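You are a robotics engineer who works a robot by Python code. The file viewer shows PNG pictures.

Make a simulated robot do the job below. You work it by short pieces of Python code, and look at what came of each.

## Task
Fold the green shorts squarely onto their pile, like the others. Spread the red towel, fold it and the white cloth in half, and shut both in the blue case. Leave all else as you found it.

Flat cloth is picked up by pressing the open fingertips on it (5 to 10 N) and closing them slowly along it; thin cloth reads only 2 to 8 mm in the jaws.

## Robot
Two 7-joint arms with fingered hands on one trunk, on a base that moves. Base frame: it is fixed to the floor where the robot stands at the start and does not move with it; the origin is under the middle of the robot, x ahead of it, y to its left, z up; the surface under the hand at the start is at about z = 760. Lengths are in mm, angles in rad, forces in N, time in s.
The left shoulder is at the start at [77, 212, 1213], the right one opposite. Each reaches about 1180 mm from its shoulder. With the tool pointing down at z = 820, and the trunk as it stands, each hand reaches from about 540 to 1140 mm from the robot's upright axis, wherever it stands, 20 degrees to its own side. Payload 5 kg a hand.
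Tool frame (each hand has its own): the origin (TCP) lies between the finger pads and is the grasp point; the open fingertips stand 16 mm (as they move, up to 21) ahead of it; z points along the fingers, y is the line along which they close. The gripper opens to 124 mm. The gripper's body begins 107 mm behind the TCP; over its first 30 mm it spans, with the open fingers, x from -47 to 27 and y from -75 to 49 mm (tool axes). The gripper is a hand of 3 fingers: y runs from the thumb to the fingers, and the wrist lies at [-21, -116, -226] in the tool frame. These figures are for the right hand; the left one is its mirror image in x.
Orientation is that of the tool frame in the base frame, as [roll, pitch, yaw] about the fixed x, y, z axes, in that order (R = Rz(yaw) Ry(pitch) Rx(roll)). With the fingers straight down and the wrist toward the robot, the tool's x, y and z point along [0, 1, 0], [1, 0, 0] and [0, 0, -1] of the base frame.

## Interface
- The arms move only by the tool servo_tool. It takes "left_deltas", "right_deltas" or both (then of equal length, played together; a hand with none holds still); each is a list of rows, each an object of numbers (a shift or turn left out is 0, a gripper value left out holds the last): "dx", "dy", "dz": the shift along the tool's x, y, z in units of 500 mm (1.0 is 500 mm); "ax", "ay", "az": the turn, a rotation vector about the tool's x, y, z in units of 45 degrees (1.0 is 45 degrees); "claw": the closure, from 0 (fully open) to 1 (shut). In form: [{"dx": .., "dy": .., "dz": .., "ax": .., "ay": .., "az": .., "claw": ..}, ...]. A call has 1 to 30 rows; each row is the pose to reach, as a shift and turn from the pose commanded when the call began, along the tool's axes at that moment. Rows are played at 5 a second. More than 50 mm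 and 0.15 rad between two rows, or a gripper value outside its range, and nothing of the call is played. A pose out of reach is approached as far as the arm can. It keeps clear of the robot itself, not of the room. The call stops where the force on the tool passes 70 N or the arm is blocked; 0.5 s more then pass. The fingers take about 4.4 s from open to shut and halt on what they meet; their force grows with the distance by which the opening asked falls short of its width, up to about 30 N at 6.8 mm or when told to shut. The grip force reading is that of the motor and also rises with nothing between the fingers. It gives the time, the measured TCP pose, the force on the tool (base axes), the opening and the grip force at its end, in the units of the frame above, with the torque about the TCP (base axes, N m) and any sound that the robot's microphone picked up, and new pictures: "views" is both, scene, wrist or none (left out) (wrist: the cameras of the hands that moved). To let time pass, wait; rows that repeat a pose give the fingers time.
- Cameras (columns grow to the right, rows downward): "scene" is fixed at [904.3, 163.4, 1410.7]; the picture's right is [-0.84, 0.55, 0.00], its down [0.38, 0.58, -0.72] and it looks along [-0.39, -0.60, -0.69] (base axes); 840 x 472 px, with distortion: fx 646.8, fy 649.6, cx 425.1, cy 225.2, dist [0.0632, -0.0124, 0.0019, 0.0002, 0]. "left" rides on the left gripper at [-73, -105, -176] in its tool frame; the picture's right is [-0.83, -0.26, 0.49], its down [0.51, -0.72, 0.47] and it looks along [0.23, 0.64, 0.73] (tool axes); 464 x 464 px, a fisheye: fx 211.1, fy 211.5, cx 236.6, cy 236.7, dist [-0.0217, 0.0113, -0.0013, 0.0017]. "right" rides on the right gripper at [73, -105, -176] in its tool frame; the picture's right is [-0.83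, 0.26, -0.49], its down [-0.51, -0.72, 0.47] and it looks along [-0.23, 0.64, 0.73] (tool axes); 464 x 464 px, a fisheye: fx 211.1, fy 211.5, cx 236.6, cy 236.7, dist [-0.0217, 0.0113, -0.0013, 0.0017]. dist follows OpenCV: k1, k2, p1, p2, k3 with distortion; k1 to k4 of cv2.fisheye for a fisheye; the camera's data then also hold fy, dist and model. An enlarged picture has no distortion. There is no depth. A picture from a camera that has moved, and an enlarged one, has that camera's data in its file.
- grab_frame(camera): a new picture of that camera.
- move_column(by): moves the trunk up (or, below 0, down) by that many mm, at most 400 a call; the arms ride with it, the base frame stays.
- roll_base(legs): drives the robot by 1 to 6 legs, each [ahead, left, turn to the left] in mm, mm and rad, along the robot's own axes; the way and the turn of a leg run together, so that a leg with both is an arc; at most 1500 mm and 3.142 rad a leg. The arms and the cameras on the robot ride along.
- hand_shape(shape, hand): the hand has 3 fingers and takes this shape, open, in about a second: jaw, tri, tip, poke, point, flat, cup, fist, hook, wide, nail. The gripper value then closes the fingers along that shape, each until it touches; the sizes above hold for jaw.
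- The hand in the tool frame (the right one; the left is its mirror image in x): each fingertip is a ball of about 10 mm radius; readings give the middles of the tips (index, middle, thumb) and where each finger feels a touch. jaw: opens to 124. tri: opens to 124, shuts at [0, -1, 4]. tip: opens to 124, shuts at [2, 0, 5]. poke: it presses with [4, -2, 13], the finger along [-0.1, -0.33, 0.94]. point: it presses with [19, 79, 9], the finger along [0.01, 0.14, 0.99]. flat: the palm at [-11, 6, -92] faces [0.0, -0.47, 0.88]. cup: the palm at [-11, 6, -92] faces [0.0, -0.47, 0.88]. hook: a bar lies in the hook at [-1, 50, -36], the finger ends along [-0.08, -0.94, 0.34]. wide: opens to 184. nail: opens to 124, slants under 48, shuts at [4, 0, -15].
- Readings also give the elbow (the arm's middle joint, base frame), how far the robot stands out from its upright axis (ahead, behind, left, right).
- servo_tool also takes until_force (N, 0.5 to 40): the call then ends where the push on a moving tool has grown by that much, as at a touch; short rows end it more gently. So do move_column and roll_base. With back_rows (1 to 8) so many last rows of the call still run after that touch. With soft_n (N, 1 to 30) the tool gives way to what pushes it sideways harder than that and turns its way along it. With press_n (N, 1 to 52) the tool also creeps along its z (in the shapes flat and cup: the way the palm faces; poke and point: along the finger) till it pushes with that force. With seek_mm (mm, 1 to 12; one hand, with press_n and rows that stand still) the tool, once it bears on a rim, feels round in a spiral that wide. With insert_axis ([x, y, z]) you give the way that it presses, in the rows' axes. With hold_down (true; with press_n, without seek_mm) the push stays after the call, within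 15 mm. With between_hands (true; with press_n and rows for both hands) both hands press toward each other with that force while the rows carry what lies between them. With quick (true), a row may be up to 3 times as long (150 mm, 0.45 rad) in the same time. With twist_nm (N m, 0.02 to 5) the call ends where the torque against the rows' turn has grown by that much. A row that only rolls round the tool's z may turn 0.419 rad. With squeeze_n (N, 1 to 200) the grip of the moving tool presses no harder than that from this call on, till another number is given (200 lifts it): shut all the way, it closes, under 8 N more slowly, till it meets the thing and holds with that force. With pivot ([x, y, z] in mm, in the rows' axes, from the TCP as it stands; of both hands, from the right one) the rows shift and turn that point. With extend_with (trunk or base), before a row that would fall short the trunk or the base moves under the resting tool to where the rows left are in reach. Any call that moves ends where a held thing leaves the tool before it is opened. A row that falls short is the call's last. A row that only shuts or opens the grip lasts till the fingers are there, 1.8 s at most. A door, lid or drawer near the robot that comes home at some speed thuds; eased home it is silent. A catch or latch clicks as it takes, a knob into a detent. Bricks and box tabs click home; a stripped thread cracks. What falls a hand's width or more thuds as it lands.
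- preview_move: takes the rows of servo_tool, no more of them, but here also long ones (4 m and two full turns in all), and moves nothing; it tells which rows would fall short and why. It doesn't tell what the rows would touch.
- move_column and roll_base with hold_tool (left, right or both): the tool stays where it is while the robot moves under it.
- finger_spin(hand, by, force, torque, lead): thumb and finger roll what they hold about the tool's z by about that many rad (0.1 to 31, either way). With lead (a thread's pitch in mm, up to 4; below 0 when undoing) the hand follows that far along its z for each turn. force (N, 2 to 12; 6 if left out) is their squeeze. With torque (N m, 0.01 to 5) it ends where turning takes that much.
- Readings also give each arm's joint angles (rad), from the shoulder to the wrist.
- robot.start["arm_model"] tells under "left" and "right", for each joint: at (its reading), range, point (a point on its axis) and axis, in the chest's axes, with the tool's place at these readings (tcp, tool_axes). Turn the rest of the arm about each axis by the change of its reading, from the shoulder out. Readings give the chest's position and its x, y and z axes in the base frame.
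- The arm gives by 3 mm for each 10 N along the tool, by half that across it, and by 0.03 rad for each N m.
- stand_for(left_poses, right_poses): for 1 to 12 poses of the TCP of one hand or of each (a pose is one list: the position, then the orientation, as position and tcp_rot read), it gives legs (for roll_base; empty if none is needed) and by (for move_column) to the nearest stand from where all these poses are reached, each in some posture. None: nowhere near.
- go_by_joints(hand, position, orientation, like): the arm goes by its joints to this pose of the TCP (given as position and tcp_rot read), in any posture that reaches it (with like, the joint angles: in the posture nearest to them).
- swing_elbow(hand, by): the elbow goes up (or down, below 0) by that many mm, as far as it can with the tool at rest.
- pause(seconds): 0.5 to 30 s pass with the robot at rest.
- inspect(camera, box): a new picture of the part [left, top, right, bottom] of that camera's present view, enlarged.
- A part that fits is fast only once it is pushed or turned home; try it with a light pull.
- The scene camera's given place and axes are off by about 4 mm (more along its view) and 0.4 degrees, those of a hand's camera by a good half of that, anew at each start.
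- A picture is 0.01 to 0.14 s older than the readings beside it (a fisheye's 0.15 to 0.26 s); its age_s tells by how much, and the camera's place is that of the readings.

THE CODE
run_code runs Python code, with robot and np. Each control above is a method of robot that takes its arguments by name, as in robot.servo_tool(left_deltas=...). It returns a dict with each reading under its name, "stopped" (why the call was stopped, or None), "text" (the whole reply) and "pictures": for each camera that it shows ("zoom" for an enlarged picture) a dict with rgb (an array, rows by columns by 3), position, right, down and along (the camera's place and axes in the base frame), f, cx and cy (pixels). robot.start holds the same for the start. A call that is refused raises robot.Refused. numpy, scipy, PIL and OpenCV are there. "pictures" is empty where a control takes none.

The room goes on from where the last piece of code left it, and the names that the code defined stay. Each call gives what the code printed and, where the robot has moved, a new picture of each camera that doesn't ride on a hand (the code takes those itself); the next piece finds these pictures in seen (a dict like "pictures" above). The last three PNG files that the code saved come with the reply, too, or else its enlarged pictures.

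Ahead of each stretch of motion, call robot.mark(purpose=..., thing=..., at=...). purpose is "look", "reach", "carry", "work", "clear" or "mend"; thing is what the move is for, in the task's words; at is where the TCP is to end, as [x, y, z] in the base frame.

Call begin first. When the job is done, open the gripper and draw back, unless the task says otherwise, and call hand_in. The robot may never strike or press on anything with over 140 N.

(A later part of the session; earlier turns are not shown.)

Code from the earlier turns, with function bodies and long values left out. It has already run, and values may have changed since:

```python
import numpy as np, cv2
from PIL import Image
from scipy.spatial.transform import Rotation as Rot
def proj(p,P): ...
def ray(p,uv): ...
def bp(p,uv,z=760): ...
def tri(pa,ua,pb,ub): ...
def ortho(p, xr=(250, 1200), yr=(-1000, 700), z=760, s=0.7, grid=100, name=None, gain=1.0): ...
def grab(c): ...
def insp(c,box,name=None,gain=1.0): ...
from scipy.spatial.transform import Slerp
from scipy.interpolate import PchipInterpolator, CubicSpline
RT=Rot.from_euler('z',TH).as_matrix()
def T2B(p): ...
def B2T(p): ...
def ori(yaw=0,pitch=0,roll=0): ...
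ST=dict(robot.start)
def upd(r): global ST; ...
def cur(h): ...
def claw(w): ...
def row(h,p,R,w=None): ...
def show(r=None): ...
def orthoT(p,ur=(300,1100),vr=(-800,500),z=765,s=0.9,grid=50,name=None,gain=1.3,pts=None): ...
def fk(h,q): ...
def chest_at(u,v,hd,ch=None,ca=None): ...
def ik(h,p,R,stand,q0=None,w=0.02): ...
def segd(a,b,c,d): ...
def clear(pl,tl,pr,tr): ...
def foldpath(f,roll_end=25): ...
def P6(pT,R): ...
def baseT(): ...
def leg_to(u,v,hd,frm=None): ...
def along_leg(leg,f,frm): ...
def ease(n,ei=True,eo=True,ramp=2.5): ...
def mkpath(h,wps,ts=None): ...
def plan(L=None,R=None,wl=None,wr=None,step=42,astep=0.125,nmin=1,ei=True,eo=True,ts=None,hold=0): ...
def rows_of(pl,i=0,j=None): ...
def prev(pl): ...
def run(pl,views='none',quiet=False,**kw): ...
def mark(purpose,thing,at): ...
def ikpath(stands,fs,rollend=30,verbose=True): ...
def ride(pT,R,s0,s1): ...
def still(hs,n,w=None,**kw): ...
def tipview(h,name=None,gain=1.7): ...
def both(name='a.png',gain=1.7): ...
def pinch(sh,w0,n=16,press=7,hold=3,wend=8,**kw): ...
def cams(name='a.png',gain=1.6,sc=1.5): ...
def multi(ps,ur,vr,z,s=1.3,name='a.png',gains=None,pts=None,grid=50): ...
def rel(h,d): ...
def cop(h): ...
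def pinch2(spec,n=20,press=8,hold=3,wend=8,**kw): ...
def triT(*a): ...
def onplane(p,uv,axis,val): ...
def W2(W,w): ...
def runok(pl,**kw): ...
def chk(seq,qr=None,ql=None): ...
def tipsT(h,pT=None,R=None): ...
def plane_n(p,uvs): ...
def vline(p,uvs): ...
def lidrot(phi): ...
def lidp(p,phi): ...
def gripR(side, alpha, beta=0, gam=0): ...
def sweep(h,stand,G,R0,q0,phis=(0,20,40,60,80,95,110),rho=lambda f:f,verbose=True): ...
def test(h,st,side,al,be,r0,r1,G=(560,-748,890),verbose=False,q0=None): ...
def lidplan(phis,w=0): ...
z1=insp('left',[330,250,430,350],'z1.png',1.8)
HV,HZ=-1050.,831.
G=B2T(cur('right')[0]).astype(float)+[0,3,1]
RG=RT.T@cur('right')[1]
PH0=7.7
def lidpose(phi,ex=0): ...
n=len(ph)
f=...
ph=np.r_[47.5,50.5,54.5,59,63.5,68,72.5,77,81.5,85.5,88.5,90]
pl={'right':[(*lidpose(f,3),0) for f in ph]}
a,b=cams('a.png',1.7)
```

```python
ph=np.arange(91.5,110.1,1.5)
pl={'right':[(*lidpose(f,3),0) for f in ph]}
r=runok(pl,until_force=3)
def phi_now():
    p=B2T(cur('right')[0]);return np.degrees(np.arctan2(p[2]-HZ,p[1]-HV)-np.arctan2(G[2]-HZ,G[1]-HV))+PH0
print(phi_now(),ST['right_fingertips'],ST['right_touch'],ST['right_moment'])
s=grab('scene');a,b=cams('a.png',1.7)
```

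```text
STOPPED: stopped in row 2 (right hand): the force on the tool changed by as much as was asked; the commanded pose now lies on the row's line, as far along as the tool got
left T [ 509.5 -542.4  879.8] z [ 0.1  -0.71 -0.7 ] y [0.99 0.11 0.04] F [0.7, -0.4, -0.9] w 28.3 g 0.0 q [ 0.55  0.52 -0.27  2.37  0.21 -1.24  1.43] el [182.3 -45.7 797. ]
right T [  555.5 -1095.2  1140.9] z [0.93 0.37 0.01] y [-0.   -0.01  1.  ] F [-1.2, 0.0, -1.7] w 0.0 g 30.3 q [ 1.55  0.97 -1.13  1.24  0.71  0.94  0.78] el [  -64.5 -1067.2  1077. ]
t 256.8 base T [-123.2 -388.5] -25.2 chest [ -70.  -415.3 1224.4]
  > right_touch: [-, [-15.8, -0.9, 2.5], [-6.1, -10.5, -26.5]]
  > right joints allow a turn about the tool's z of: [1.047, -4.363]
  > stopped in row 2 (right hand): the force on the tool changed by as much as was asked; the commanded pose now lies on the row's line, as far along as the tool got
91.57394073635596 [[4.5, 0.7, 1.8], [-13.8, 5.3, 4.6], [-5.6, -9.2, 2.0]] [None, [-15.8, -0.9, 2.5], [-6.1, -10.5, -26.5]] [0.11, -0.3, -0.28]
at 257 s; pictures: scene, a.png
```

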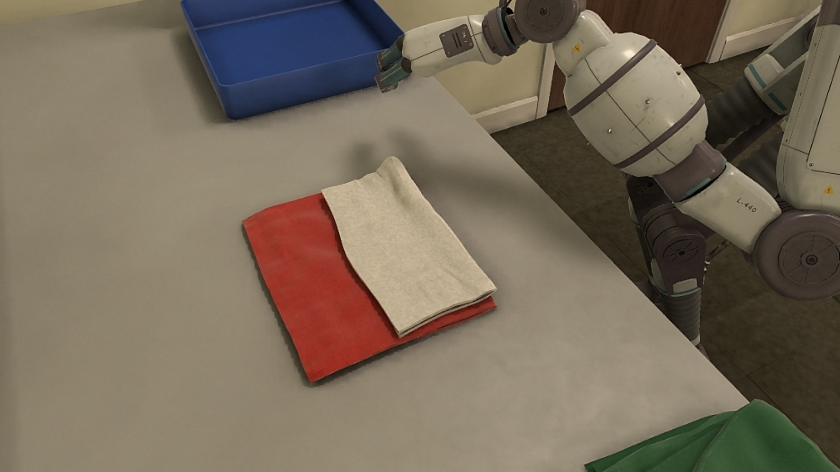

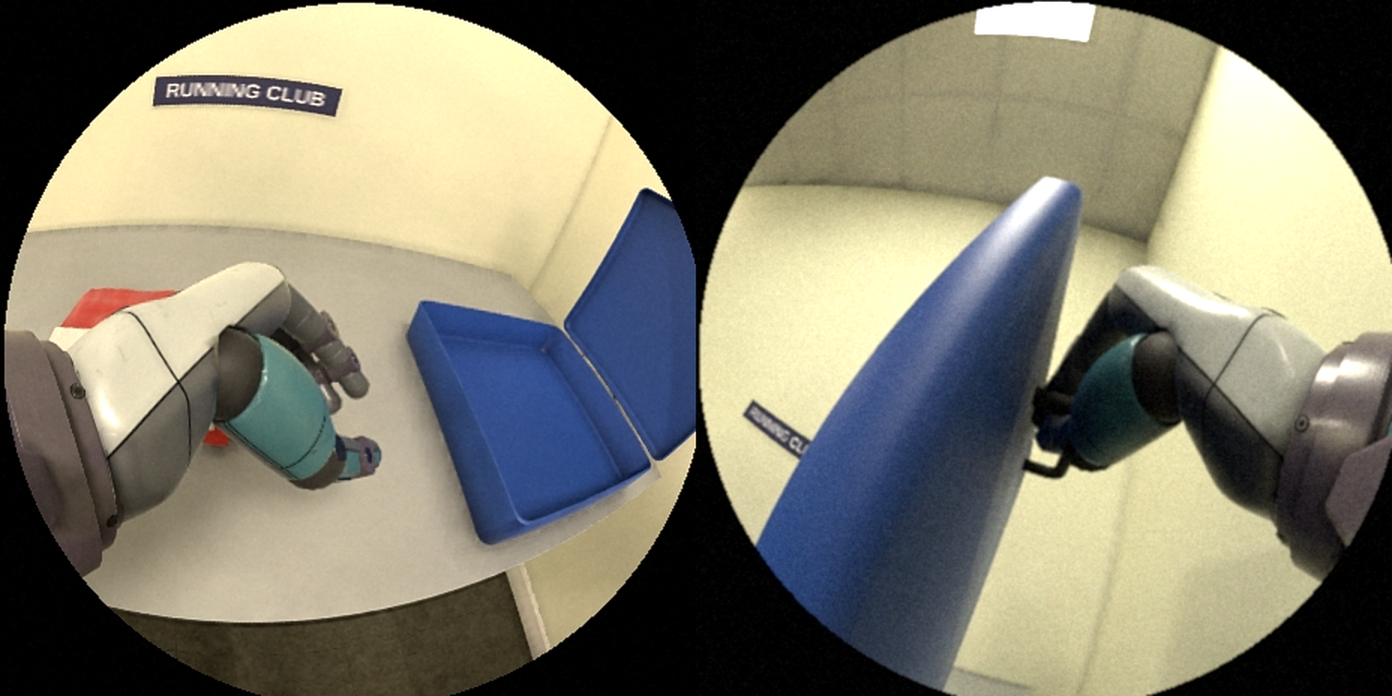

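```python
ph=np.arange(93,110.1,1.5)
pl={'right':[(*lidpose(f,3),0) for f in ph]}
r=runok(pl,until_force=4.5)
print(phi_now(),ST['right_fingertips'],ST['right_touch'],ST['right_moment'])
s=grab('scene');a,b=cams('a.png',1.7)
```

```text
STOPPED: stopped in row 2 (right hand): the force on the tool changed by as much as was asked; the commanded pose now lies on the row's line, as far along as the tool got
left T [ 509.5 -542.2  879.8] z [ 0.1  -0.71 -0.7 ] y [0.99 0.11 0.04] F [0.7, -0.4, -0.8] w 28.3 g 0.0 q [ 0.55  0.52 -0.27  2.37  0.21 -1.24  1.43] el [182.3 -45.7 797. ]
right T [  555.4 -1099.4  1140.3] z [0.93 0.37 0.01] y [-0.   -0.02  1.  ] F [-0.8, -0.3, 0.9] w 0.0 g 30.0 q [ 1.54  0.96 -1.12  1.23  0.72  0.94  0.78] el [  -64.7 -1066.2  1075.1]
t 257.8 base T [-123.3 -388.6] -25.2 chest [ -70.1 -415.  1224.4]
  > right_touch: [-, [-17.1, -1.2, 3.4], [-6.7, -10.6, -25.1]]
  > right joints allow a turn about the tool's z of: [1.047, -4.363]
  > stopped in row 2 (right hand): the force on the tool changed by as much as was asked; the commanded pose now lies on the row's line, as far along as the tool got
92.35004600082883 [[4.5, 0.7, 1.8], [-15.1, 5.3, 4.3], [-5.6, -9.2, 2.0]] [None, [-17.1, -1.2, 3.4], [-6.7, -10.6, -25.1]] [0.12, -0.33, -0.31]
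at 258 s; pictures: scene, a.png
```

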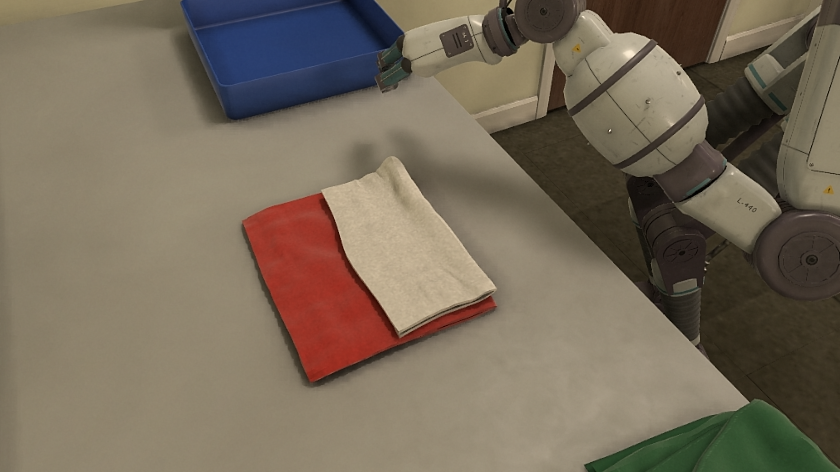

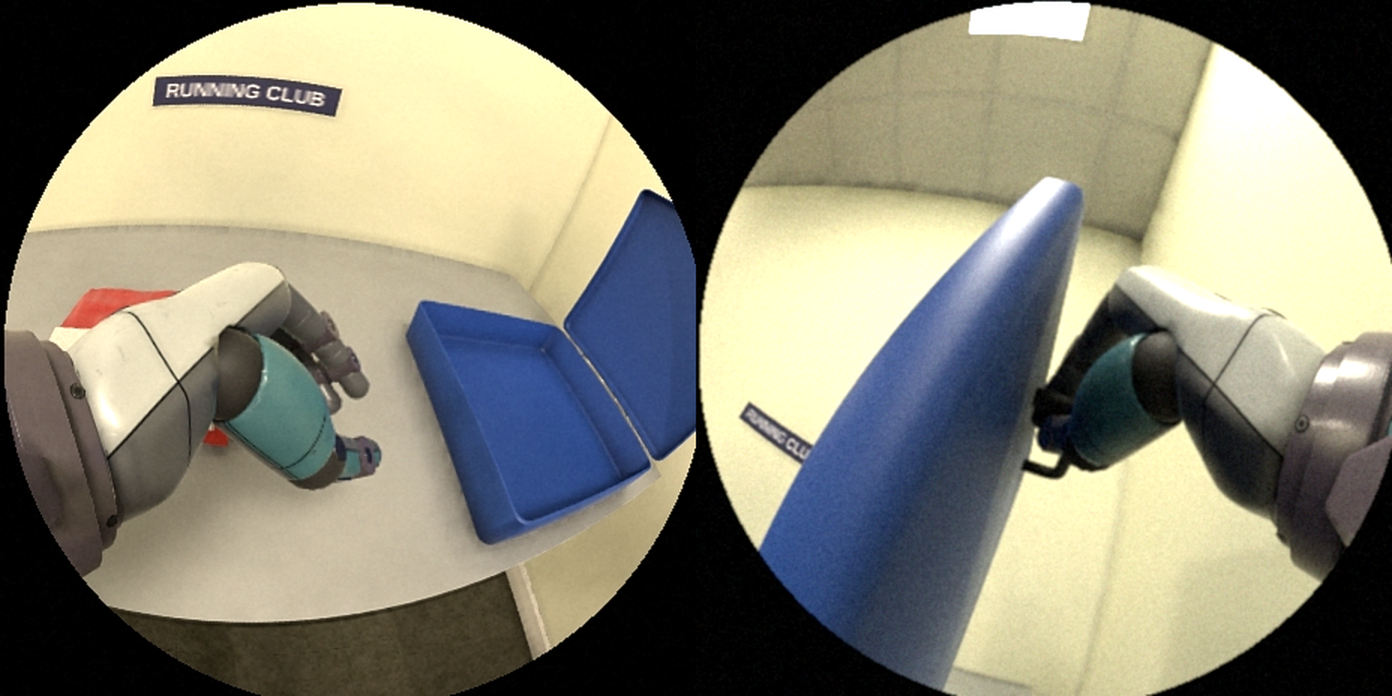

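```python
zb=insp('left',[260,190,460,390])
ph=[93.5,95.2,97,98.7,100]
pl={'right':[(*lidpose(f,3),0) for f in ph]}
r=runok(pl)
print(phi_now(),ST['right_fingertips'],ST['right_touch'],ST['right_moment'])
z1=insp('left',[260,190,460,390]);a,b=cams('a.png',1.7)
Image.fromarray(np.clip(np.hstack([zb['rgb'],z1['rgb']])*1.8,0,255).astype(np.uint8)).resize((1392,696),Image.LANCZOS).save('z1.png')
```

```text
left T [ 508.9 -542.2  880.1] z [ 0.1  -0.71 -0.7 ] y [0.99 0.11 0.04] F [0.7, -0.3, -0.6] w 28.3 g 0.0 q [ 0.55  0.52 -0.27  2.37  0.21 -1.24  1.43] el [182.3 -45.7 797. ]
right T [  554.9 -1139.4  1130.7] z [0.93 0.37 0.07] y [-0.02 -0.15  0.99] F [-1.4, -1.7, 5.4] w 0.0 g 30.5 q [ 1.53  0.92 -1.1   1.11  0.75  0.99  0.88] el [  -49.6 -1059.4  1064. ]
t 259.3 base T [-123.3 -388.6] -25.2 chest [ -70.7 -415.  1224.5]
  > right_touch: [-, [-17.4, 0.3, 4.0], [-7.1, -10.0, -24.9]]
  > right joints allow a turn about the tool's z of: [1.047, -4.189]
99.88541685614307 [[5.3, 1.7, 2.4], [-15.9, 6.1, 5.1], [-5.6, -9.2, 2.0]] [None, [-17.4, 0.3, 4.0], [-7.1, -10.0, -24.9]] [0.11, -0.33, -0.29]
at 259 s; pictures: scene, a.png, z1.png
```

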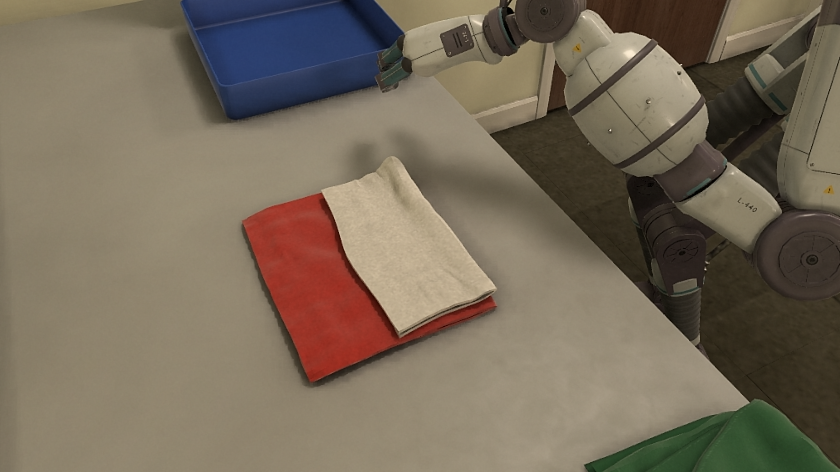

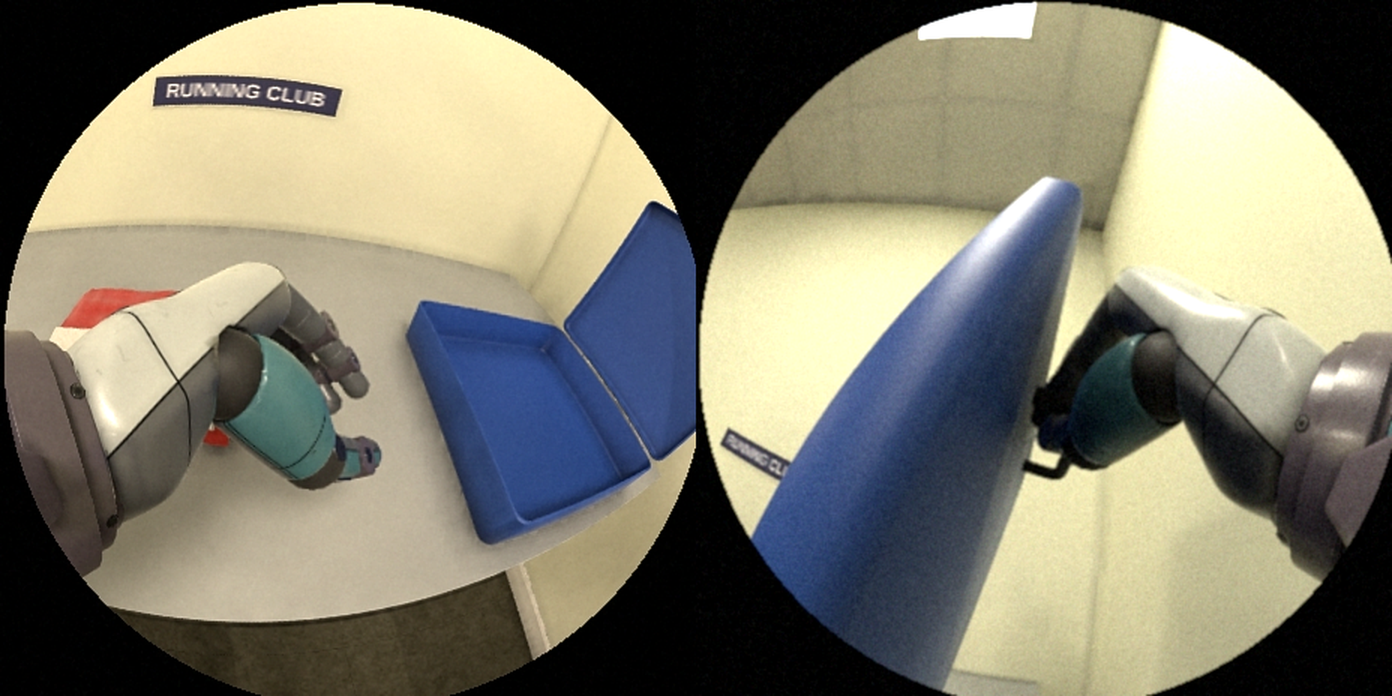

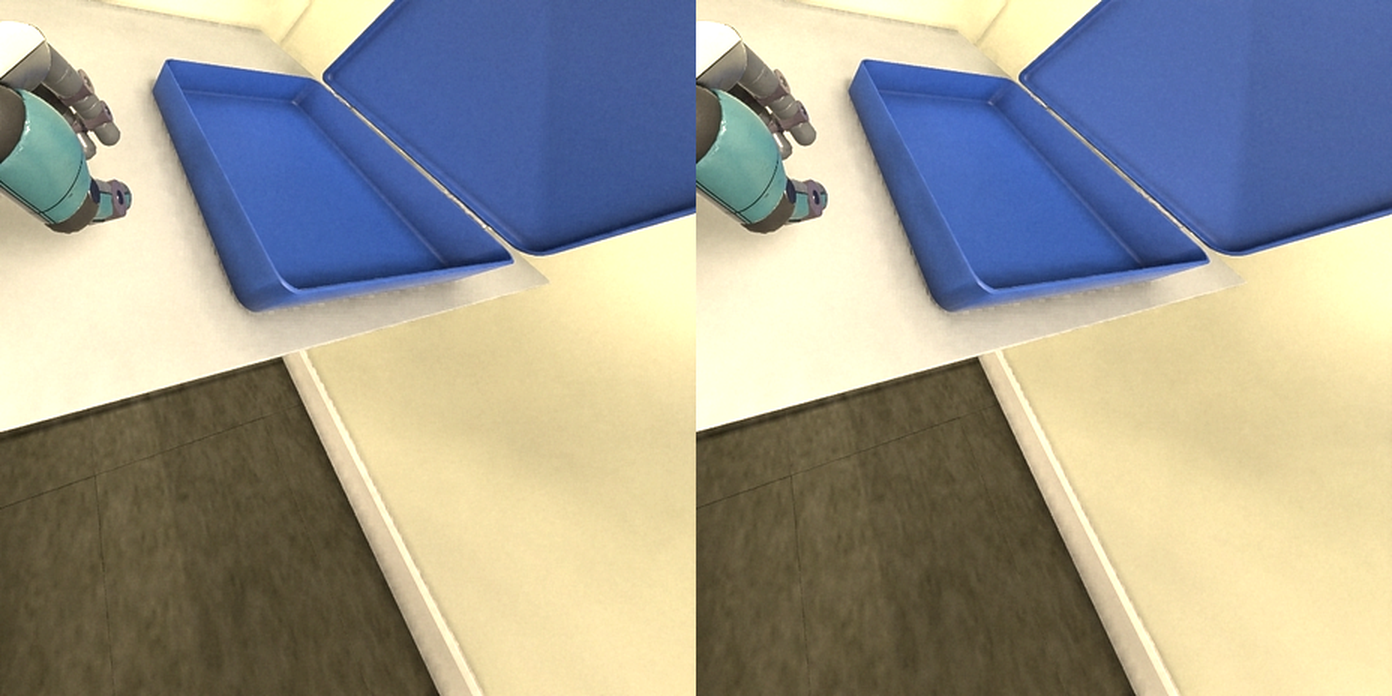

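```python
mark('clear','blue case',lidp(G,110-PH0))
ph=[100.3,100.6,101,101.5,102.2,103,104,105.3,106.6,108,109.2,110.2,111];ws=[6,12,18,24,30,36,42,46,46,46,46,46,46]
pl={'right':[(*lidpose(f,3),w) for f,w in zip(ph,ws)]}
r=runok(pl)
print(phi_now(),ST['right_fingertips'],r.get('right_touch'),ST['right_moment'])
z1=insp('right',[130,200,300,370],'z1.png',1.8);a,b=cams('a.png',1.7)
```

```text
left T [ 509.7 -542.3  879.6] z [ 0.1  -0.71 -0.7 ] y [0.99 0.11 0.04] F [0.7, -0.5, -0.7] w 28.3 g 0.2 q [ 0.55  0.52 -0.27  2.37  0.21 -1.24  1.43] el [182.3 -45.7 797. ]
right T [  558.8 -1193.8  1101.6] z [0.92 0.36 0.13] y [ 0.01 -0.34  0.94] F [0.0, 1.0, -0.6] w 44.7 g 0.0 q [ 1.52  0.86 -1.09  0.94  0.8   1.03  1.06] el [  -23.7 -1047.4  1048. ]
t 263.1 base T [-123.3 -388.6] -25.2 chest [ -69.8 -415.4 1224.4]
  > right joints allow a turn about the tool's z of: [1.047, -0.698]
111.26236271355022 [[8.3, 31.8, 5.2], [-16.0, 31.8, 4.9], [-0.3, -33.6, 4.1]] None [0.13, -0.07, -0.22]
at 263 s; pictures: scene, z1.png, a.png
```

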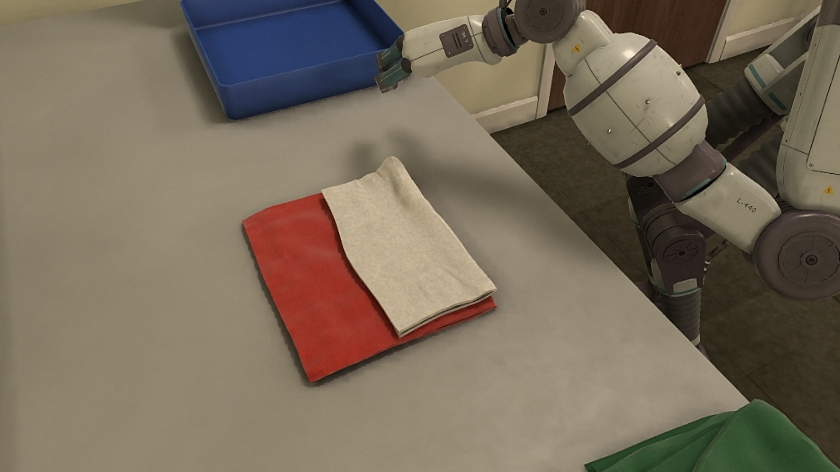

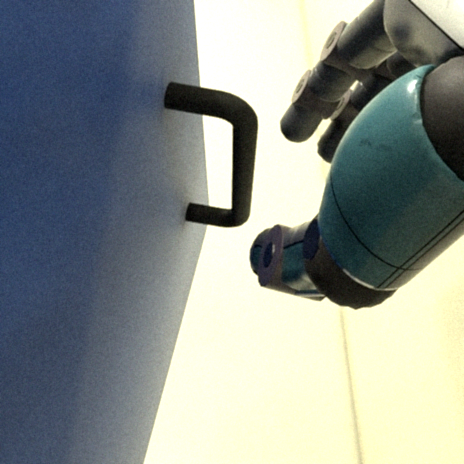

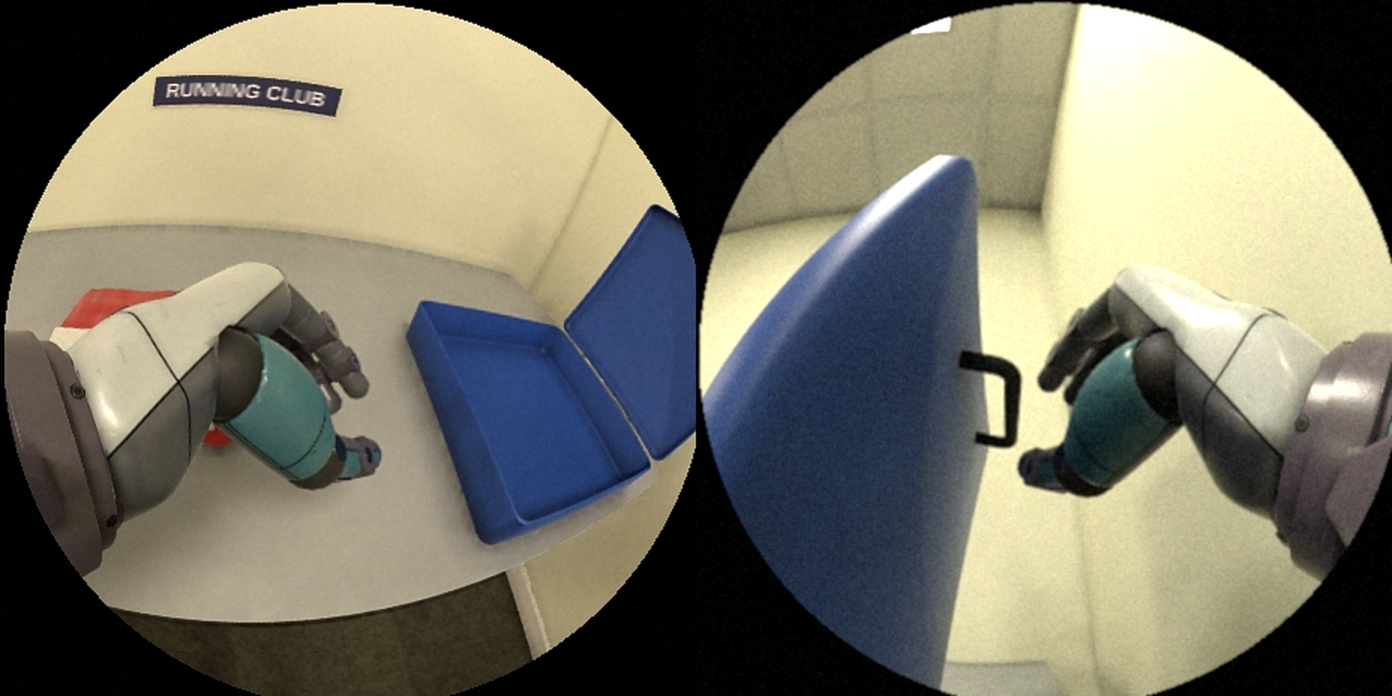

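```python
print('handle',onplane(z1,[[168,95],[243,112]],0,521),onplane(z1,[[188,212],[241,217]],0,641))
print('lid far corners',onplane(a,np.array([[652,207],[566,328]])/1.5,0,752))
HANDLE_PIC=z1
R0=cur('right')[1];slr=Slerp([0,1],Rot.from_matrix([R0,ori(0,0)]))
wpR=[([450,-1196,1105],R0),([372,-1172,1105],slr(0.05).as_matrix()),([362,-1080,1090],slr(0.15).as_matrix()),([450,-920,1040],slr(0.38).as_matrix()),([570,-680,970],slr(0.7).as_matrix()),([620,-470,905],slr(.95).as_matrix()),([623,-414,858],ori(0,0))]
fL=mkpath('left',[([590,-330,900],Slerp([0,1],Rot.from_matrix([cur('left')[1],ori(0,0)]))(0.65).as_matrix()),([617,-200,885],ori(0,0)),([619,-188,852],ori(0,0))])
pl=plan(R=wpR,wr=46,step=46);n=len(pl['right'])
pl['right']=[(p,R,46 if i<10 else 72) for i,(p,R,w) in enumerate(pl['right'])]
k=16;ss=np.r_[np.zeros(max(0,n-k-5)),ease(k),np.ones(5)][-n:]
pl['left']=[(*fL(s),72 if s>0 else 30) for s in ss]
prev(pl)
qr=ST['right_joint angles']
for p,R,w in pl['right'][::3]:
    qr,e,an,pts=ik('right',p,R,baseT(),qr);print(np.round(B2T(p)),np.round(qr,2),e,np.round(pts[3]),np.round(pts[5]))
```

```text
handle [[  521.  -1134.2  1122.1]
 [  521.  -1165.1  1113.9]] [[  641.  -1136.1  1123.2]
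 [  641.  -1168.8  1119.1]]
lid far corners [[  752.  -1125.5  1157.1]
 [  752.  -1071.    828.8]]
30 rows; every row is in reach
left fingertips at the last pose, as now bent (base frame): [[617.0, -269.0, 846.0], [620.0, -244.0, 847.0], [568.0, -253.0, 848.0]]
right fingertips at the last pose, as now bent (base frame): [[601.0, -477.0, 852.0], [598.0, -501.0, 852.0], [534.0, -478.0, 853.0]]
[  547. -1195.  1102.] [ 1.5   0.88 -1.08  0.97  0.81  1.03  1.05] 0.0 [  -36. -1050.  1048.] [  346. -1255.   958.]
[  446. -1196.  1105.] [ 1.37  1.1  -1.05  1.23  0.92  1.04  0.98] 0.0 [ -143. -1070.  1068.] [  245. -1256.   962.]
[  369. -1143.  1102.] [ 1.26  1.36 -1.08  1.57  1.03  0.96  0.84] 0.0 [ -248. -1074.  1130.] [  150. -1209.   990.]
[  372. -1034.  1078.] [ 1.24  1.46 -1.09  1.89  1.15  0.7   0.58] 0.0 [ -283. -1069.  1161.] [  135. -1106.  1018.]
[ 438. -940. 1046.] [ 1.29  1.34 -1.06  2.02  1.51  0.31  0.1 ] 0.0 [ -237. -1075.  1125.] [  194. -1013.  1045.]
[ 492. -844. 1018.] [ 1.96  1.19 -1.76  2.11  2.54  0.38 -0.85] 0.0 [ -138. -1092.  1181.] [ 253. -914. 1072.]
[ 543. -747.  990.] [ 2.51  0.76 -2.39  2.11  2.83  0.64 -0.74] 0.0 [   32. -1040.  1343.] [ 320. -810. 1097.]
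[ 581. -647.  961.] [ 2.6   0.4  -2.54  2.    2.83  0.61 -0.45] 11.8 [ 151. -936. 1410.] [ 384. -739. 1089.]
[ 609. -538.  932.] [ 2.62  0.12 -2.54  1.81  2.83  0.33 -0.2 ] 17.9 [ 224. -829. 1432.] [ 470. -661. 1103.]
[ 622. -442.  885.] [ 2.48 -0.07 -2.25  1.69  1.04 -0.71  1.73] 0.0 [ 287. -746. 1378.] [ 497. -467. 1105.]
at 263 s; pictures: scene
```

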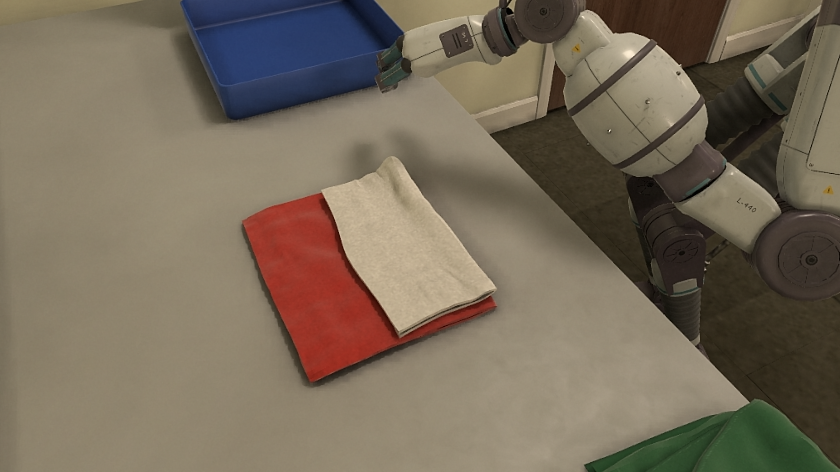

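```python
st=baseT();cB,AB=np.array(ST['chest position']),np.array(ST['chest axes']).T
print(np.round(AB,2),np.round(chest_at(*st)[1],2))
def fkB(h,q,st=None):
    c,A=chest_at(*(baseT() if st is None else st));a,B,pts=fk(h,q);return A@a+c,A@B,pts@A.T+c
Rq=Rot.from_euler('z',-12,degrees=True).as_matrix()@R0
q=ST['right_joint angles'];Q=[]
keys=[(B2T(cur('right')[0]),R0),([450,-1196,1105],R0),([368,-1170,1105],Rot.from_euler('z',-5,degrees=True).as_matrix()@R0),([355,-1090,1095],Rq)]
for p,R in keys:
    q,e,an,pts=ik('right',T2B(p),R,st,q);Q.append(q);print(np.round(q,2),e,np.round(pts[5]))
qb,e,an,pts=ik('right',T2B([622,-418,900]),ori(0,3),st,[1.4,.1,-1.2,1.75,.35,-1.45,.9]);print(np.round(qb,2),e)
qc,e,an,pts=ik('right',T2B([623,-414,858]),ori(0,0),st,qb)
Q+= [qb,qc];tt=[0,.11,.2,.28,.95,1]
spq=PchipInterpolator(tt,np.array(Q),axis=0)
e0=(cur('right')[0]-fkB('right',Q[0])[0])
def fR(s):
    p,R,_=fkB('right',spq(np.clip(s,0,1)));return p+e0*(1-s),R
for s in np.linspace(0,1,16):
    p,R,pts=fkB('right',spq(s));print(np.round(B2T(p)),np.round(R[:,2]@RT,2),np.round(spq(s),2),np.round(B2T(pts[5])))
```

```text
[[ 0.74  0.53  0.41]
 [-0.46  0.85 -0.26]
 [-0.49  0.    0.87]] [[ 0.74  0.53  0.41]
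 [-0.46  0.85 -0.26]
 [-0.49  0.    0.87]]
[ 1.52  0.86 -1.09  0.94  0.8   1.03  1.06] 0.0 [  358. -1254.   958.]
[ 1.37  1.09 -1.05  1.22  0.92  1.05  0.99] 0.0 [  249. -1256.   961.]
[ 1.22  1.3  -1.04  1.51  1.14  1.08  0.74] 0.0 [  163. -1213.   961.]
[ 1.12  1.37 -1.05  1.8   1.37  1.1   0.35] 0.0 [  146. -1107.   951.]
[ 1.5   0.02 -1.15  1.68  0.43 -1.54  0.86] 0.0
[  559. -1194.  1102.] [0.92 0.36 0.13] [ 1.52  0.86 -1.09  0.94  0.8   1.03  1.06] [  358. -1254.   958.]
[  492. -1201.  1104.] [0.92 0.36 0.12] [ 1.44  1.   -1.06  1.1   0.86  1.04  1.03] [  292. -1262.   960.]
[  425. -1193.  1105.] [0.93 0.35 0.12] [ 1.33  1.15 -1.05  1.29  0.96  1.05  0.95] [  223. -1251.   962.]
[  368. -1170.  1105.] [0.95 0.28 0.13] [ 1.22  1.3  -1.04  1.51  1.14  1.08  0.74] [  163. -1213.   961.]
[  356. -1094.  1096.] [0.98 0.17 0.13] [ 1.13  1.37 -1.05  1.78  1.36  1.1   0.37] [  147. -1113.   952.]
[  369. -1077.  1081.] [0.98 0.19 0.09] [ 1.13  1.35 -1.06  1.8   1.36  1.05  0.36] [  155. -1099.   945.]
[  418. -1026.  1042.] [ 0.96  0.29 -0.03] [ 1.16  1.26 -1.07  1.79  1.29  0.88  0.39] [  192. -1068.   934.]
[ 484. -939.  989.] [ 0.88  0.42 -0.21] [ 1.2   1.12 -1.07  1.79  1.19  0.6   0.45] [  250. -1016.   926.]
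[ 546. -829.  934.] [ 0.73  0.53 -0.42] [ 1.24  0.95 -1.08  1.78  1.07  0.25  0.51] [ 319. -942.  929.]
[ 593. -715.  890.] [ 0.55  0.56 -0.63] [ 1.3   0.76 -1.09  1.77  0.93 -0.13  0.59] [ 386. -851.  949.]
[ 621. -616.  865.] [ 0.37  0.48 -0.8 ] [ 1.36  0.57 -1.1   1.76  0.79 -0.52  0.67] [ 440. -748.  985.]
[ 634. -540.  863.] [ 0.23  0.33 -0.91] [ 1.41  0.38 -1.11  1.75  0.66 -0.89  0.74] [ 475. -646. 1030.]
[ 635. -484.  877.] [ 0.14  0.18 -0.97] [ 1.45  0.22 -1.12  1.73  0.55 -1.2   0.8 ] [ 491. -555. 1074.]
[ 628. -445.  895.] [ 0.09  0.06 -0.99] [ 1.49  0.09 -1.13  1.71  0.47 -1.43  0.84] [ 493. -484. 1107.]
[ 622. -422.  902.] [ 0.06  0.   -1.  ] [ 1.5   0.02 -1.14  1.69  0.43 -1.53  0.86] [ 494. -444. 1120.]
[ 623. -414.  858.] [-0.  0. -1.] [ 1.47  0.01 -1.17  1.62  0.43 -1.51  0.85] [ 507. -435. 1084.]
at 263 s; pictures: none, as the robot has not moved
```

```python
zs=PchipInterpolator([0,.27,.33,.47,.6,.73,.87,.95,1],[1102,1098,1088,1030,975,935,900,876,858])
def fR2(s):
    p,R=fR(s);p=p.copy();p[2]=zs(np.clip(s,0,1));return p,R
# re-time by arc length
S=np.linspace(0,1,400);PP=[fR2(s) for s in S]
dl=[max(np.linalg.norm(a[0]-b[0]),333*np.linalg.norm(Rot.from_matrix(a[1].T@b[1]).as_rotvec())) for a,b in zip(PP[:-1],PP[1:])]
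cl=np.r_[0,np.cumsum(dl)];cl/=cl[-1]
fR3=lambda t:fR2(np.interp(t,cl,S))
pl=plan(R=fR3,wr=46,step=46,astep=0.135);n=len(pl['right']);print(n)
pl['right']=[(p,R,46 if i<11 else 72) for i,(p,R,w) in enumerate(pl['right'])]
k=15;ss=np.r_[np.zeros(max(0,n-k-7)),ease(k),np.ones(7)][-n:]
pl['left']=[(*fL(s),72 if s>0 else 30) for s in ss]
print(min(np.linalg.norm(a[0]-b[0]) for a,b in zip(pl['left'],pl['right'])))
mark('reach','red towel and white cloth',[623,-414,858])
r=runok(pl)
s=grab('scene');a,b=cams('a.png',1.6)
multi([s,a,b],(500,860),(-500,-110),772,s=1.4,name='o.png',gains=[1.3,1.5,1.7],pts=tipsT('left')+tipsT('right'))
```

```text
27
226.13041820611306
left T [ 618.7 -188.5  852.4] z [-0. -0. -1.] y [ 1.  0. -0.] F [0.4, 0.0, -0.3] w 69.3 g 0.0 q [ 0.3   1.12  0.15  2.18  0.65 -1.36  0.94] el [ 215.9  163.6 1010.1]
right T [ 618.5 -413.7  856.6] z [-0.  0. -1.] y [ 1.    0.01 -0.  ] F [-0.1, -0.1, -0.3] w 70.3 g 0.1 q [ 1.49  0.02 -1.2   1.63  0.46 -1.49  0.88] el [ 232.  -764.5  959.2]
t 269.1 base T [-123.3 -388.6] -25.2 chest [ -70.2 -415.5 1224.7]
  > left joints allow a turn about the tool's z of: [4.014, -1.92]
  > right joints allow a turn about the tool's z of: [0.873, -2.793]
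at 269 s; pictures: scene, a.png, o.png
```

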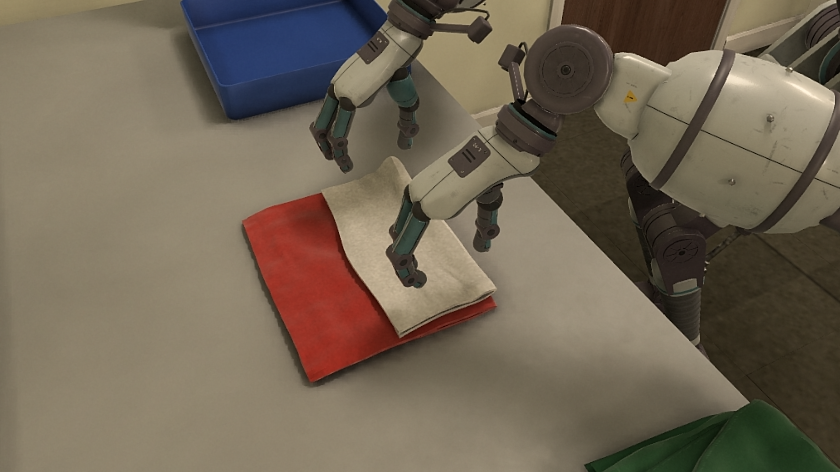

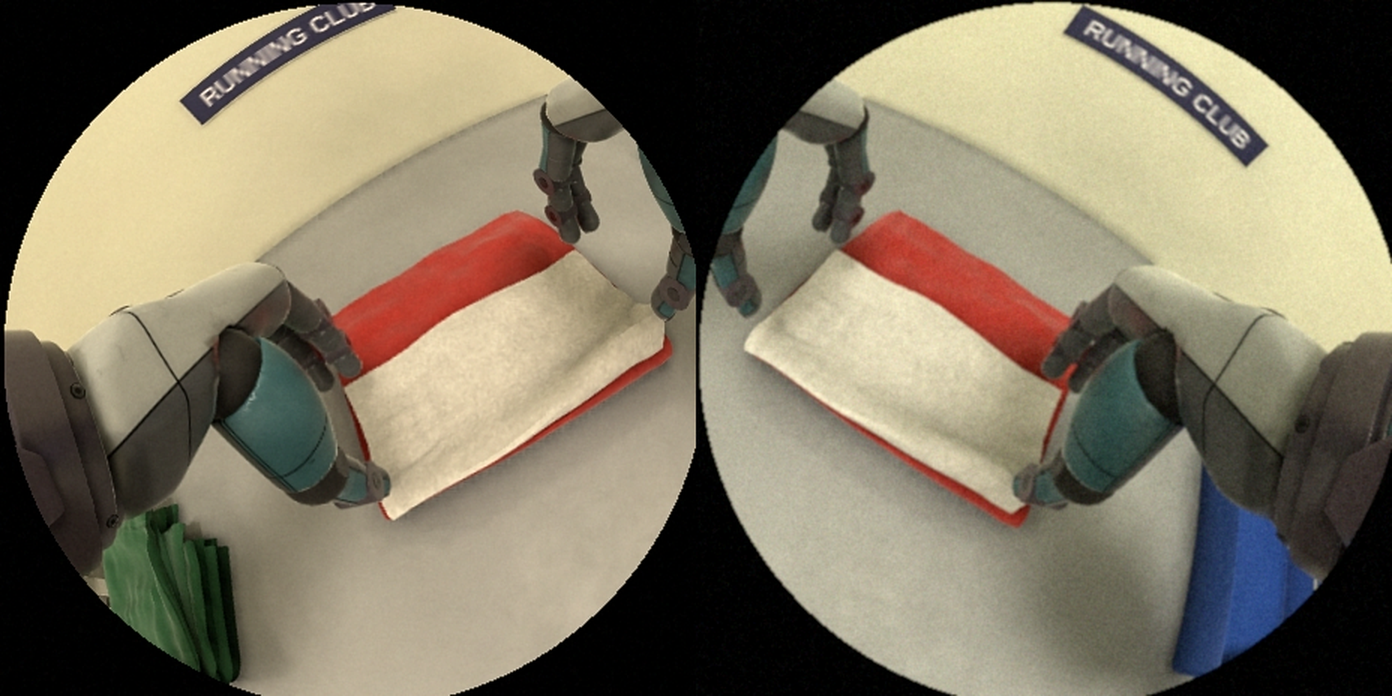

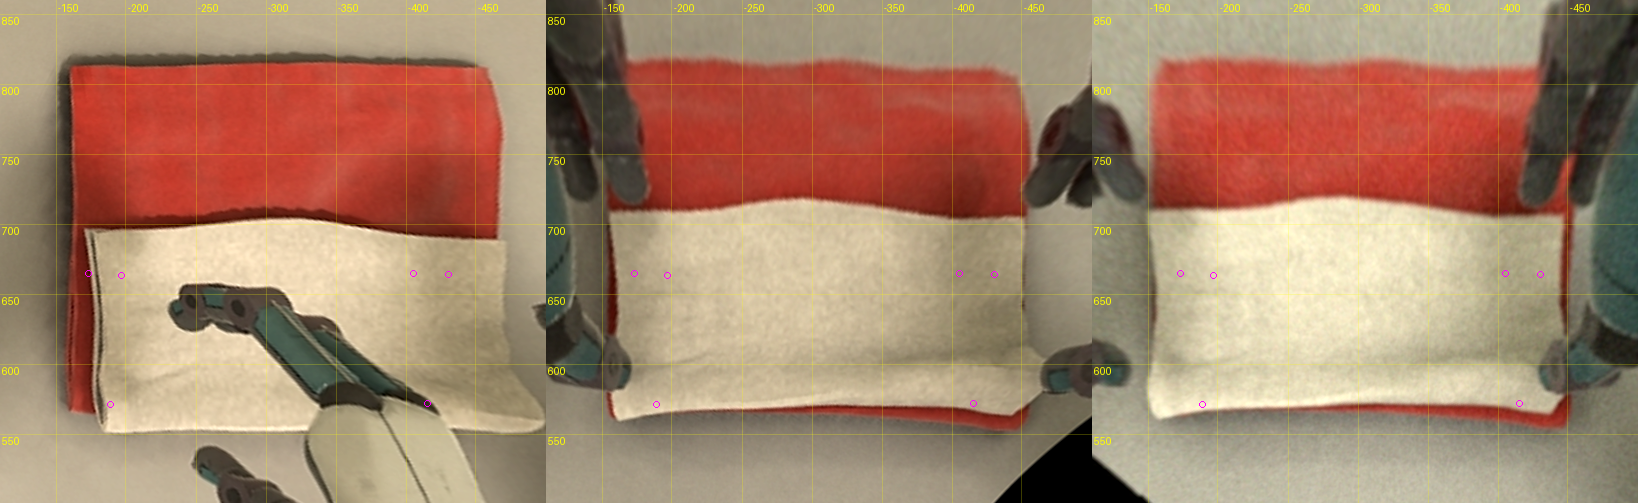

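```python
mark('reach','red towel and white cloth',[620,-412,785])
pl=plan(L=[([619,-192,789],ori(0,0))],R=[([620,-412,795],ori(0,0))],wl=72,wr=72,step=22)
r=runok(pl,quiet=True)
r=upd(robot.servo_tool(left_deltas=[{'dz':0.0}]*5,right_deltas=[{'dz':0.0}]*5,press_n=7.5));show(r)
print(cop('left'),cop('right'))
s=grab('scene');a,b=cams('a.png',1.6)
z1=insp('scene',[290,120,530,350],'z1.png',1.4)
```

```text
left T [ 618.9 -191.8  785.2] z [ 0. -0. -1.] y [1. 0. 0.] F [0.2, 0.3, 4.8] w 70.8 g 0.0 q [ 0.29  1.05  0.06  2.12  0.53 -1.28  0.94] el [200.  151.6 977.9]
right T [ 620.  -412.4  791.5] z [ 0.01 -0.   -1.  ] y [ 1.   -0.01  0.01] F [-0.3, -0.3, 4.9] w 71.8 g 0.1 q [ 1.43  0.02 -1.25  1.57  0.38 -1.4   0.9 ] el [ 215.5 -759.4  934. ]
t 272.1 base T [-123.3 -388.6] -25.2 chest [ -71.3 -415.2 1224.9]
  > left_mean force: [0.31, 0.05, 3.35]
  > right_mean force: [-0.28, -0.13, 3.28]
  > left joints allow a turn about the tool's z of: [4.014, -0.873]
  > right joints allow a turn about the tool's z of: [1.92, -2.618]
(array([-4.9, 20.8]), array([ 0.3,  0.2, -4.8])) (array([-0.1, 25.5]), array([-0.3, -0.2, -4.9]))
at 272 s; pictures: scene, a.png, z1.png
```

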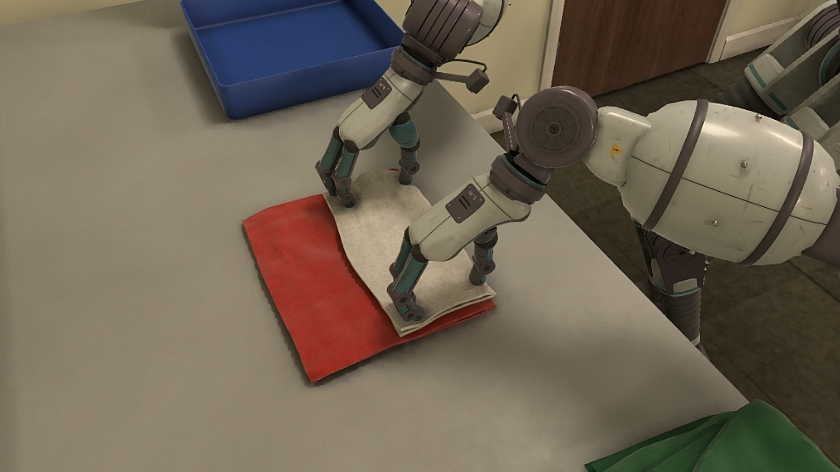

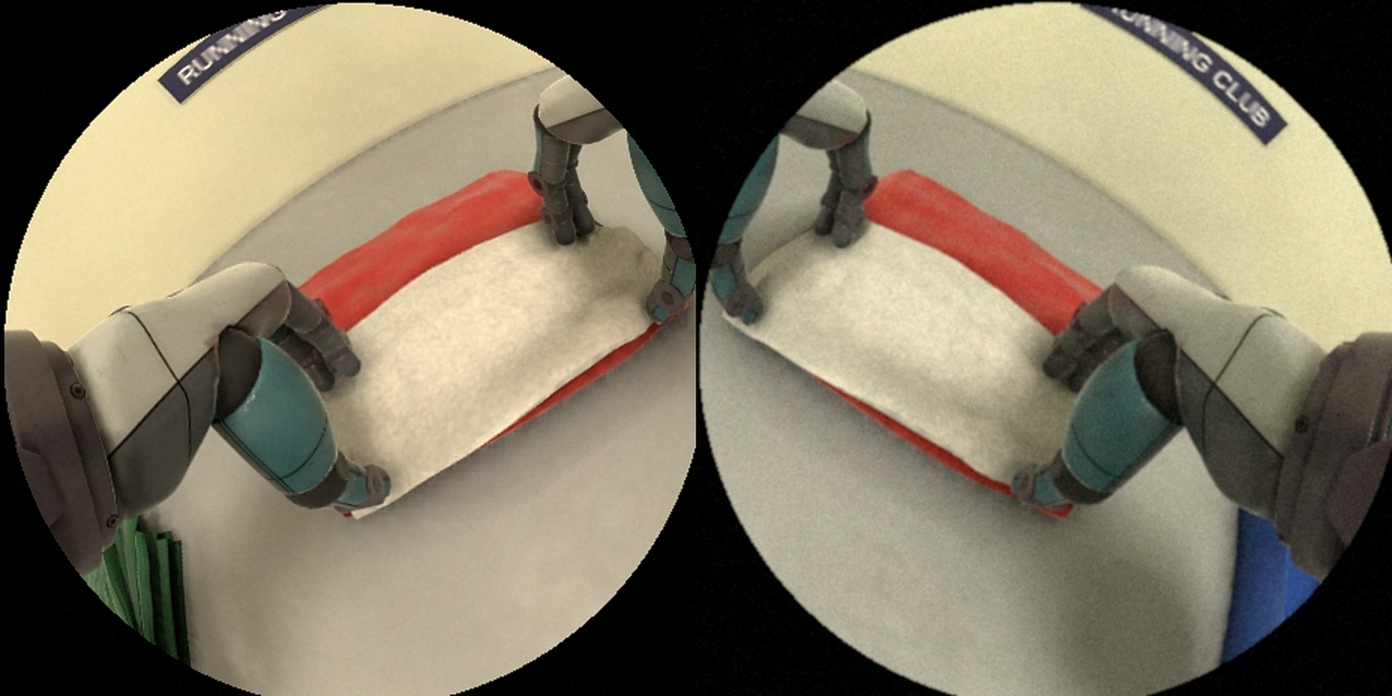

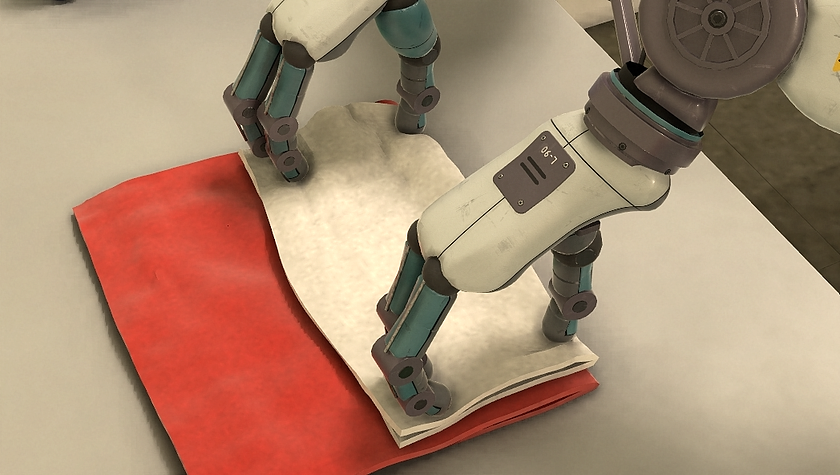

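```python
mark('work','red towel and white cloth',[592,-412,790])
r=pinch2({'left':(72,-0.9,-0.008),'right':(72,-0.9,-0.012)},n=20,press=8,hold=3,wend=16);show(r)
s=grab('scene');a,b=cams('a.png',1.6)
z1=insp('scene',[290,120,530,350],'z1.png',1.4)
```

```text
left T [ 594.4 -191.9  783.7] z [ 0.01  0.   -1.  ] y [ 1.   -0.    0.01] F [1.3, -1.4, 8.0] w 19.5 g 30.4 q [ 0.21  1.04  0.1   2.18  0.5  -1.28  0.96] el [182.2 158.6 978. ]
right T [ 595.8 -412.1  791.5] z [ 0.02 -0.   -1.  ] y [ 1.   -0.01  0.02] F [1.6, -0.1, 9.0] w 17.2 g 29.8 q [ 1.4   0.05 -1.26  1.65  0.35 -1.43  0.92] el [ 202.3 -768.1  923. ]
t 277.1 base T [-123.3 -388.6] -25.2 chest [ -71.7 -415.4 1224.9]
  > left_mean force: [2.27, -1.46, 8.61]
  > right_mean force: [2.03, 0.29, 8.6]
  > left joints allow a turn about the tool's z of: [4.014, -0.873]
  > right joints allow a turn about the tool's z of: [1.047, -3.142]
at 277 s; pictures: scene, a.png, z1.png
```

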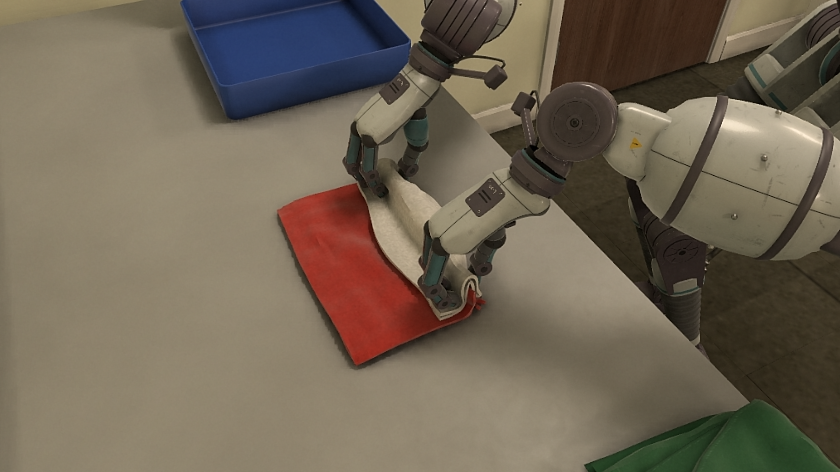

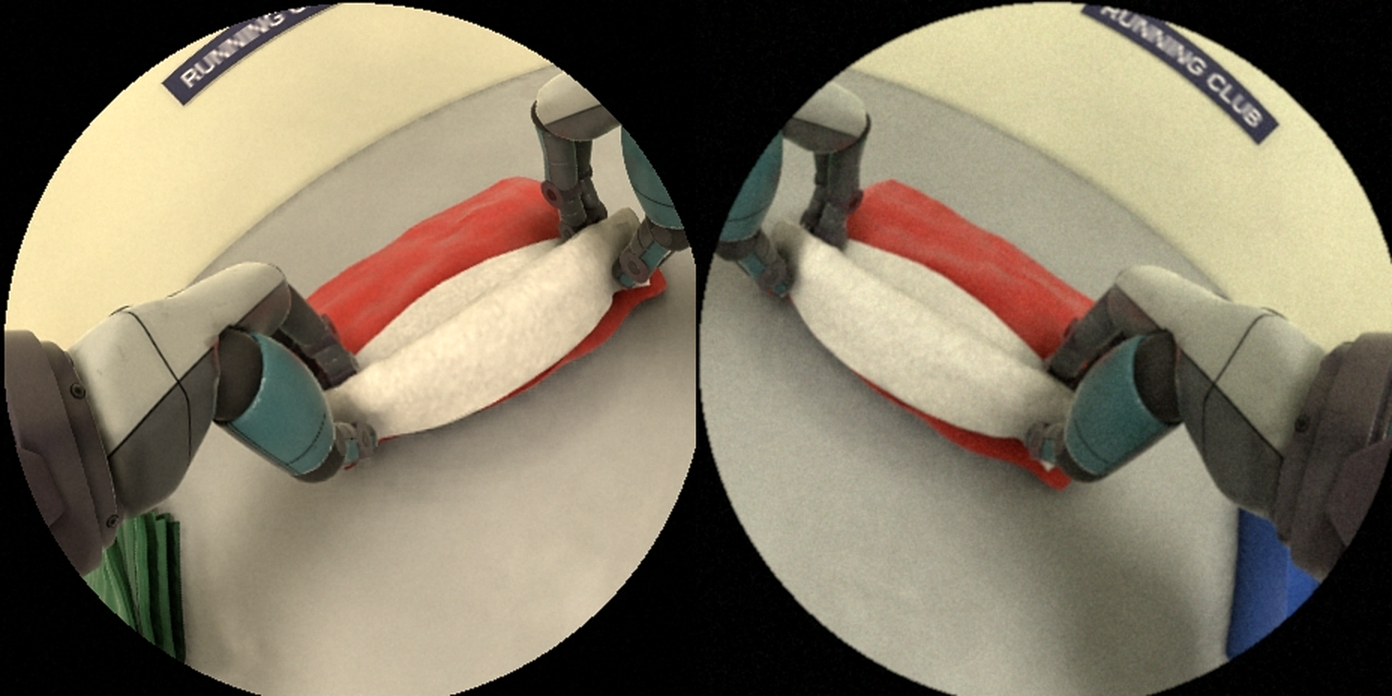

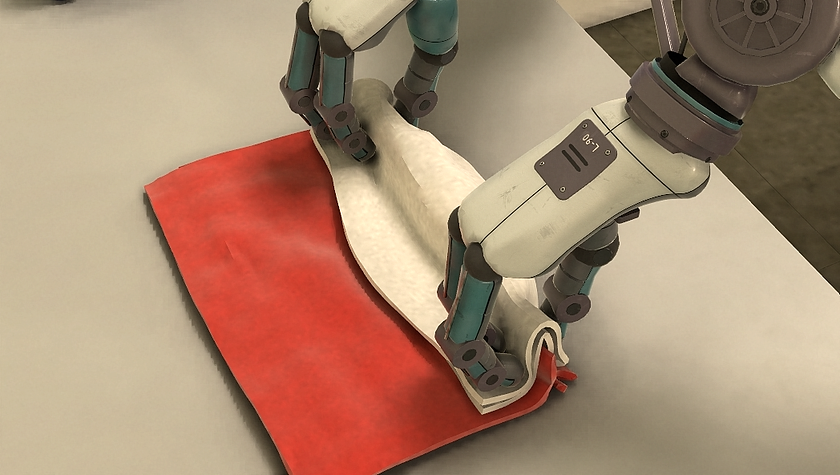

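```python
z1=insp('scene',[430,262,500,330],'z1.png',1.6)
z2=insp('left',[390,110,464,210],'z2.png',1.8)
```

```text
at 277 s; pictures: z1.png, z2.png
```

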